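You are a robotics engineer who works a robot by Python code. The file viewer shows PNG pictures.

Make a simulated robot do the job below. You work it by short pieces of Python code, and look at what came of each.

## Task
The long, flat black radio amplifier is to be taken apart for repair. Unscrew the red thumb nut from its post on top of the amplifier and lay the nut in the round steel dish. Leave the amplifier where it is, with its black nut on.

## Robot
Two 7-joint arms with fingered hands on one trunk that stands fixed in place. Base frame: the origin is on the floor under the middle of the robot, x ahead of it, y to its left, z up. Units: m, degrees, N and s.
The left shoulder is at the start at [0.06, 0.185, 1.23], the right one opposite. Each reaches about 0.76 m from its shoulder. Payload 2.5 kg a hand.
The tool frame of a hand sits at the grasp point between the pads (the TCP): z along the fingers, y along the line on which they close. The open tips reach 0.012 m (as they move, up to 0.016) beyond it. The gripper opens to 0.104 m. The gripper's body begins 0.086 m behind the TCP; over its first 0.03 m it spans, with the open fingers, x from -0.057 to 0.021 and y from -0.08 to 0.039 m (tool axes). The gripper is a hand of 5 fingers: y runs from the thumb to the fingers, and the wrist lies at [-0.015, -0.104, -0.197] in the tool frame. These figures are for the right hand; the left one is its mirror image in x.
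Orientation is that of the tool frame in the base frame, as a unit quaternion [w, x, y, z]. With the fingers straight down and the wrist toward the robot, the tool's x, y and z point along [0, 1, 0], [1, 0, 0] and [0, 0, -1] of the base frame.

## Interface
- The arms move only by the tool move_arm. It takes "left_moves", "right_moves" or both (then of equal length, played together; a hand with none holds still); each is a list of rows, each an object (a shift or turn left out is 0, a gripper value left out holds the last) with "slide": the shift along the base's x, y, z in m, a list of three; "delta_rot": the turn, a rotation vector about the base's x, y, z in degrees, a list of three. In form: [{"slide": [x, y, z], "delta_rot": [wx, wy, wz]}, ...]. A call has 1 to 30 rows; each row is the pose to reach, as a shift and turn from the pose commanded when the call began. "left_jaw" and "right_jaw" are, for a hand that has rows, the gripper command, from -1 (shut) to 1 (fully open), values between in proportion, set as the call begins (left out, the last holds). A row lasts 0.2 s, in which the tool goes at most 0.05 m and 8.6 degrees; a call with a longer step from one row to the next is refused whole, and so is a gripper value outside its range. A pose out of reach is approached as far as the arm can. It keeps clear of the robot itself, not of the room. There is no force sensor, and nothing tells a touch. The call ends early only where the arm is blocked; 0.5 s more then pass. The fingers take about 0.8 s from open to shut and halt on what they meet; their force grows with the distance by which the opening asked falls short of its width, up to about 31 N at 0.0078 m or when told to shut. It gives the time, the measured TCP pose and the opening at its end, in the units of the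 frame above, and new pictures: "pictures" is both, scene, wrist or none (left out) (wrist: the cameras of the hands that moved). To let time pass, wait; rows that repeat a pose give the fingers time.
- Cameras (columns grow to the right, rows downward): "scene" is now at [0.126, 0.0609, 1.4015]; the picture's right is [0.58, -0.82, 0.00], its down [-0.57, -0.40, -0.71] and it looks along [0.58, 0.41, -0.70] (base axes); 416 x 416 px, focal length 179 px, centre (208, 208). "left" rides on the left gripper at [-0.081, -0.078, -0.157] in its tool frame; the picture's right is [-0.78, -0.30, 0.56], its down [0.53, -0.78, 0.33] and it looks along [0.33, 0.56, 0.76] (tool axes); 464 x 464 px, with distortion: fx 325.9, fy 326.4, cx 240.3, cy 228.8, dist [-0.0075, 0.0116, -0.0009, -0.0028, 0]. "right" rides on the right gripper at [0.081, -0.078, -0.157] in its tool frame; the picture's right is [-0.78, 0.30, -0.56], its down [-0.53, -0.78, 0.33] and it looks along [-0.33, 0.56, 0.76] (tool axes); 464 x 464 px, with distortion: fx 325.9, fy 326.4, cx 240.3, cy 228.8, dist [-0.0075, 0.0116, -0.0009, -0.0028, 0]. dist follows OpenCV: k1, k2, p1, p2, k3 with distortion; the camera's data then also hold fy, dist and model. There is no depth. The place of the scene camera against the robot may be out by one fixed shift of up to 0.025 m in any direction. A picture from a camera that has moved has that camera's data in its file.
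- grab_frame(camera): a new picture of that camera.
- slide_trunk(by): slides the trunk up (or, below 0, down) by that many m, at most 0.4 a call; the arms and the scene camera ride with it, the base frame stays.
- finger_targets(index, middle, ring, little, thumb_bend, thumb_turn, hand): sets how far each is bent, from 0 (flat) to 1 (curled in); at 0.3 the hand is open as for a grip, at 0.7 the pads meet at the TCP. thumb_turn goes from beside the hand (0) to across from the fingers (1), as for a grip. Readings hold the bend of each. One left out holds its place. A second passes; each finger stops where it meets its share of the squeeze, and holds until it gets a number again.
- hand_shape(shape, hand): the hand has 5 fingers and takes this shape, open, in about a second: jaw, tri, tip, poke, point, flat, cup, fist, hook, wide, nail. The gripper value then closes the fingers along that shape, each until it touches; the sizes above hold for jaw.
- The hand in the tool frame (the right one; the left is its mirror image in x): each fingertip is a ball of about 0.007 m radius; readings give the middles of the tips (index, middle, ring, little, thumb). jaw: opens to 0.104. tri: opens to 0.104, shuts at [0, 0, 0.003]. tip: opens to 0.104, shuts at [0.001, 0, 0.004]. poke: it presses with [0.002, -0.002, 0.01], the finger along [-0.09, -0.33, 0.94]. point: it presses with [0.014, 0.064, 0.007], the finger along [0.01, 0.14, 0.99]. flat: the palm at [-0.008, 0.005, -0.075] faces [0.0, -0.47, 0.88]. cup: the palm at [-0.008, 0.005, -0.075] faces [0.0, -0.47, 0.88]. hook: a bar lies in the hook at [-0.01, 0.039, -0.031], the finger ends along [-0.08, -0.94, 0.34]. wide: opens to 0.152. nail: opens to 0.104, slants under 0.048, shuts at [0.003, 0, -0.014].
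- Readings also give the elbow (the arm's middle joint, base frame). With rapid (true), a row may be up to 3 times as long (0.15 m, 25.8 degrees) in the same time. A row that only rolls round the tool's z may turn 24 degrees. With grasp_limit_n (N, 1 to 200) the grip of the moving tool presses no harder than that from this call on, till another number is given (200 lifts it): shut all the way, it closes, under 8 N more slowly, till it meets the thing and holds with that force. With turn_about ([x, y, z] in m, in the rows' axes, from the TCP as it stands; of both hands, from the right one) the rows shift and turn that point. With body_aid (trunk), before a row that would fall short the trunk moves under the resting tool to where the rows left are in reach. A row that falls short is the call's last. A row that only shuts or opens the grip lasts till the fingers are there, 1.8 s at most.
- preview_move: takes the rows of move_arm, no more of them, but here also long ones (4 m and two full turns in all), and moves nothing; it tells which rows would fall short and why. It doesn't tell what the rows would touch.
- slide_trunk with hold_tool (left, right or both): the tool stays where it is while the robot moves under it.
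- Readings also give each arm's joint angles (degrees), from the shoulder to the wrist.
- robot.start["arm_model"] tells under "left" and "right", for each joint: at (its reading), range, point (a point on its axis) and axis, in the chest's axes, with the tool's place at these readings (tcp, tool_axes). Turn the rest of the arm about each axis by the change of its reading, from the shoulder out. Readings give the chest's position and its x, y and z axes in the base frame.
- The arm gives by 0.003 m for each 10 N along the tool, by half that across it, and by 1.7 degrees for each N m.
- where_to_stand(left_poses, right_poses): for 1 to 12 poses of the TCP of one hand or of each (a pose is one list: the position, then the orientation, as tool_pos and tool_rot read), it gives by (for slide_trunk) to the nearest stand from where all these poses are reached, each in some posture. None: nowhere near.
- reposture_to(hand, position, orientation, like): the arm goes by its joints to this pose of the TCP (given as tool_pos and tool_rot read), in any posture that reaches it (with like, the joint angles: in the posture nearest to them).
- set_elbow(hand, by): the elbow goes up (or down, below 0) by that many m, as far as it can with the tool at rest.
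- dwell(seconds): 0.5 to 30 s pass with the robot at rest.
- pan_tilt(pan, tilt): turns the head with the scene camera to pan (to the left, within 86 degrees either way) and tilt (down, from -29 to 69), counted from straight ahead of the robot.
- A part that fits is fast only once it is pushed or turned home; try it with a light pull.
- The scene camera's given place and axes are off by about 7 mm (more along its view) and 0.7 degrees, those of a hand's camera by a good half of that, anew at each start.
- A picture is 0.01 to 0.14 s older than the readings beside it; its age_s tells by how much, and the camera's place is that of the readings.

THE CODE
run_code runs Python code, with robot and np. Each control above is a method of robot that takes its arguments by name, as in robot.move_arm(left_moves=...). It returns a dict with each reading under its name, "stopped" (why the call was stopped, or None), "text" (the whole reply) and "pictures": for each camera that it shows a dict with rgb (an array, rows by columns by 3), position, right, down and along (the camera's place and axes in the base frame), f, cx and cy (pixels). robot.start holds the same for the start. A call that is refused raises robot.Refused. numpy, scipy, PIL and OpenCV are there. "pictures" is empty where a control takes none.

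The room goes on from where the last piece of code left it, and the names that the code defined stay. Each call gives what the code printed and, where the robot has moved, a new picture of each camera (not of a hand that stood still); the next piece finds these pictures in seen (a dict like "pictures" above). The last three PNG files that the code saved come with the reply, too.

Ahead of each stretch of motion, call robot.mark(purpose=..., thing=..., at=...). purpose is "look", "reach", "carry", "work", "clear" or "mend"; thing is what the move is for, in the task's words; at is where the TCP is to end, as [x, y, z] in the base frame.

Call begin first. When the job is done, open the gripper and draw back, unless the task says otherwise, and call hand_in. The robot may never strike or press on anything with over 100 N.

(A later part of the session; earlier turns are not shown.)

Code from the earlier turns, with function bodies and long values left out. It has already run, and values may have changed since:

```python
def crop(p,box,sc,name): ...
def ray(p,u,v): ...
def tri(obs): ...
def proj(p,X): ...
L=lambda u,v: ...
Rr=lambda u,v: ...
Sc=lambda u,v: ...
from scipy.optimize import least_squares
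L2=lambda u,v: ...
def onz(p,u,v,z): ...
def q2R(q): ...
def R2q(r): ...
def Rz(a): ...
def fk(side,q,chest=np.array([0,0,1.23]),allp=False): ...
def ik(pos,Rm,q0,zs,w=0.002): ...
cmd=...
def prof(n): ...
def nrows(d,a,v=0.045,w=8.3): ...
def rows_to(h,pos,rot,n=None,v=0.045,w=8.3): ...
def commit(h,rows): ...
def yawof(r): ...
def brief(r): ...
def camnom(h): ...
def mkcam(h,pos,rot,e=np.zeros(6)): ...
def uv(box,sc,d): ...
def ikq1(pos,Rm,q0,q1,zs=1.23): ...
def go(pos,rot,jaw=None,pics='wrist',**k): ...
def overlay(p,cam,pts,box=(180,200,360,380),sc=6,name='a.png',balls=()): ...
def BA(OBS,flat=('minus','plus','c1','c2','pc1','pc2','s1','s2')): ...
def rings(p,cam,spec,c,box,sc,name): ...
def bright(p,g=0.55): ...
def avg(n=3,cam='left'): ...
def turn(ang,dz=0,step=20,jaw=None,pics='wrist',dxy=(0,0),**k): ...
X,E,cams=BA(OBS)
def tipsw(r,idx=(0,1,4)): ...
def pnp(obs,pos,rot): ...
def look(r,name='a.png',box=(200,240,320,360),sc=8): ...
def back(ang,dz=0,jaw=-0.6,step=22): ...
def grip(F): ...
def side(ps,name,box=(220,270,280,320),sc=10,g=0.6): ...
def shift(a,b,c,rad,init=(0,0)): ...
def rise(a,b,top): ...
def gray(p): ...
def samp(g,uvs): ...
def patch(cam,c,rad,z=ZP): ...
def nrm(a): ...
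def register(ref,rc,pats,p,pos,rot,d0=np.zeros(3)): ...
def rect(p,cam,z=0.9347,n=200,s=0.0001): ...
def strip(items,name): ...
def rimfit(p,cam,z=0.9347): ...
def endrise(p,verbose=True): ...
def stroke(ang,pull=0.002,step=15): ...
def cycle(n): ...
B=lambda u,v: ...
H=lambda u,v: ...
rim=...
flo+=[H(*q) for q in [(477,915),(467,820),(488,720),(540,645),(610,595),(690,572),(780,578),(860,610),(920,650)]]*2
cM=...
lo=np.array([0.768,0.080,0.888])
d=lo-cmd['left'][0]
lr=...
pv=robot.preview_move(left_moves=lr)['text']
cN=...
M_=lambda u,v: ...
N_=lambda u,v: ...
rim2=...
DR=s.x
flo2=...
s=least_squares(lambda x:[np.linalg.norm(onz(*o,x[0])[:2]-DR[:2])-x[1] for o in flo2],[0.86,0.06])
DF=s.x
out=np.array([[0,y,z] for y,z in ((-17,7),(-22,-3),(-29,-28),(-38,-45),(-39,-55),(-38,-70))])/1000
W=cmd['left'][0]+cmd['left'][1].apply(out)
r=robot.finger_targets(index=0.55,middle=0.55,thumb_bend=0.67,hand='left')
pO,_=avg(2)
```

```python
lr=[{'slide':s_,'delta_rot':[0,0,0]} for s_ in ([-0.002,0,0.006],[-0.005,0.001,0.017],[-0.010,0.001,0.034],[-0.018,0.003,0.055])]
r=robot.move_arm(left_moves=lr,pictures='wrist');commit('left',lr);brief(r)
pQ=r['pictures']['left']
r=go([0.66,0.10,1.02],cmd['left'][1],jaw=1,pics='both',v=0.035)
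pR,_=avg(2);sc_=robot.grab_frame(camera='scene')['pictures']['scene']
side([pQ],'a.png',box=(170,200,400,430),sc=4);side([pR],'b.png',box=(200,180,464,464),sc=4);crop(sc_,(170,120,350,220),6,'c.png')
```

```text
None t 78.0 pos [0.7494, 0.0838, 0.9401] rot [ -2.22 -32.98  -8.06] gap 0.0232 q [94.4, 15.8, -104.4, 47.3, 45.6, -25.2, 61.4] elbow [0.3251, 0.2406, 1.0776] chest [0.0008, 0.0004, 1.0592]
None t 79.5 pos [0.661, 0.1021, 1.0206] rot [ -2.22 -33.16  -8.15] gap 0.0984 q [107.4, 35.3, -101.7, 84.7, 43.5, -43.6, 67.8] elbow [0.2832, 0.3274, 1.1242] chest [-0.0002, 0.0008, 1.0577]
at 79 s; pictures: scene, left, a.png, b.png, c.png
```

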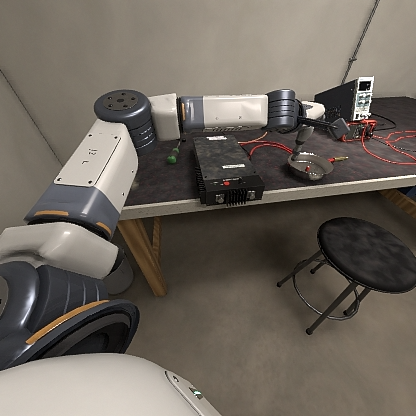

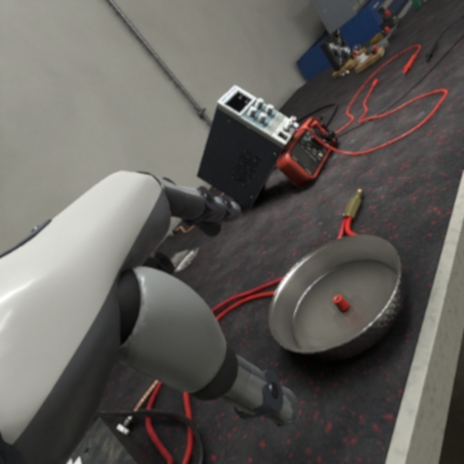

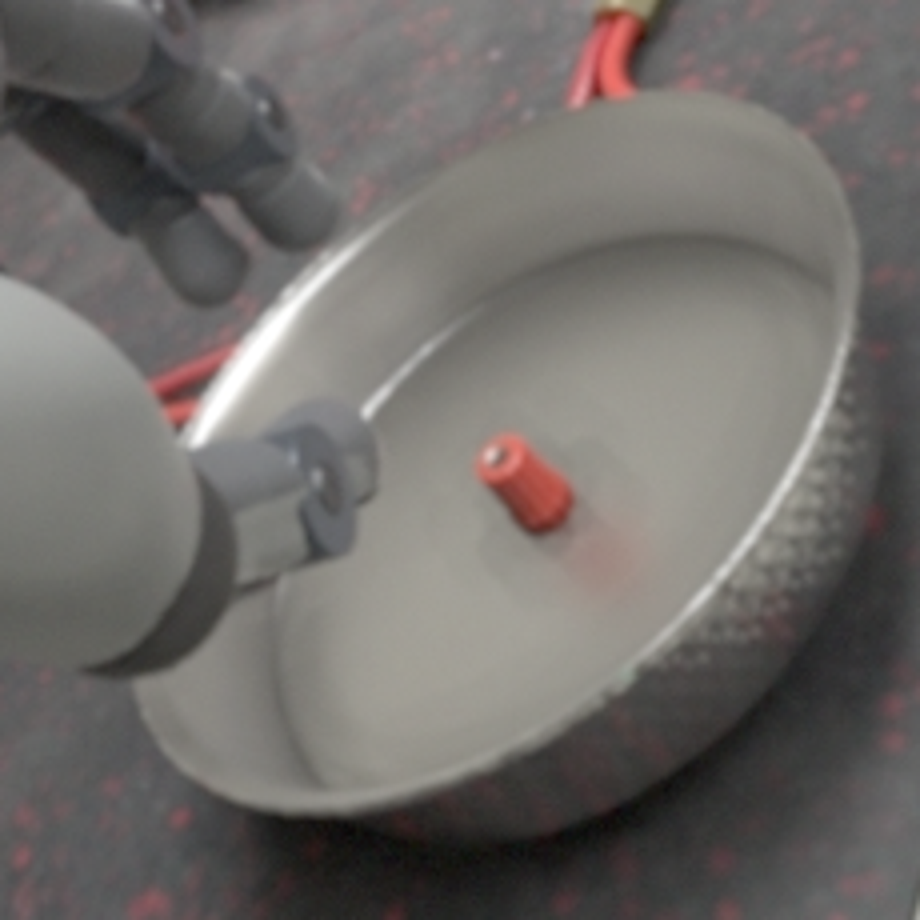

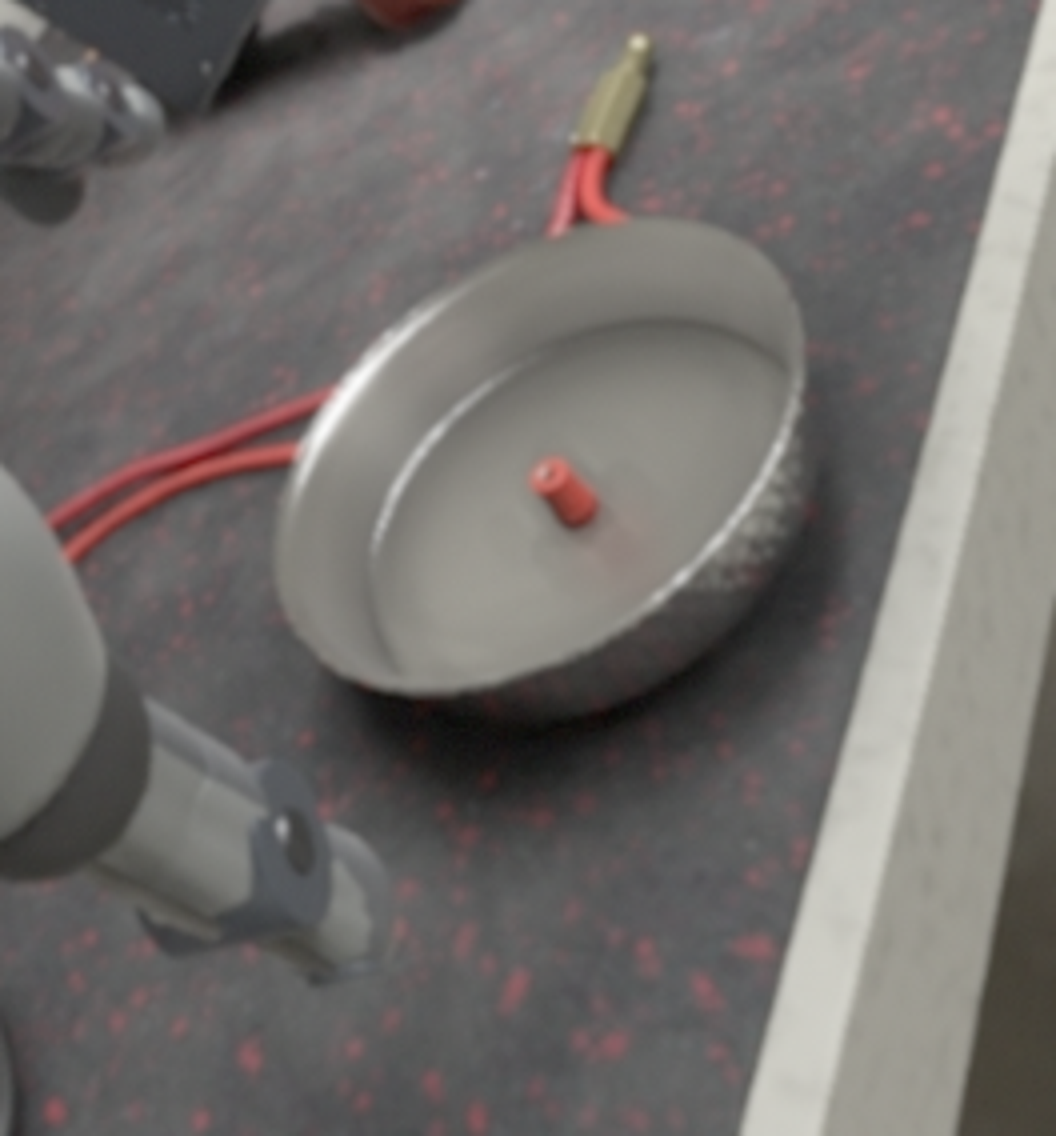

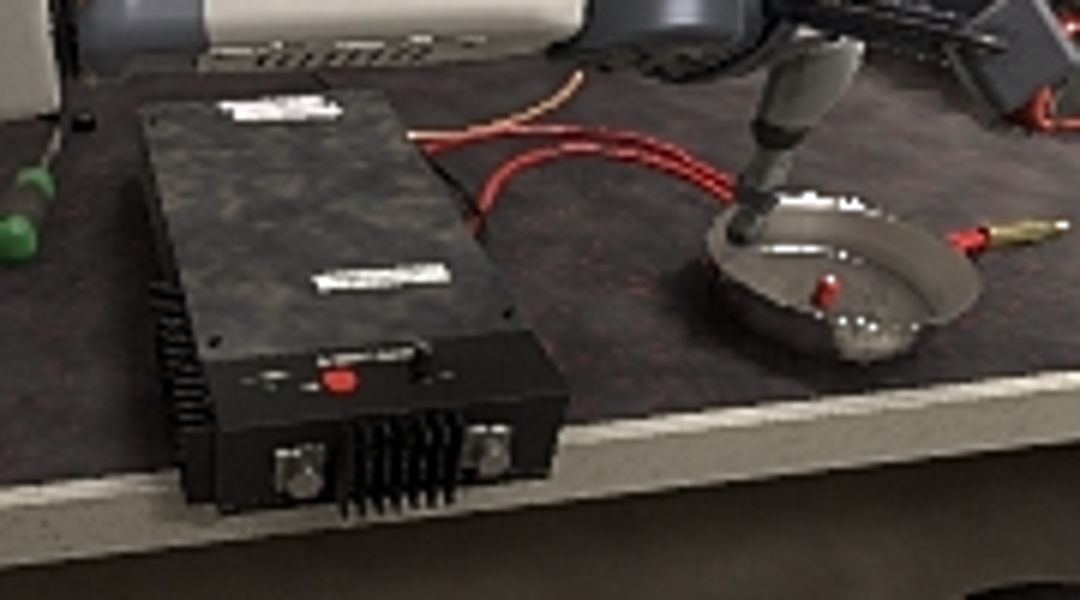

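Request:
hand_in()

```text
Handed in.
```

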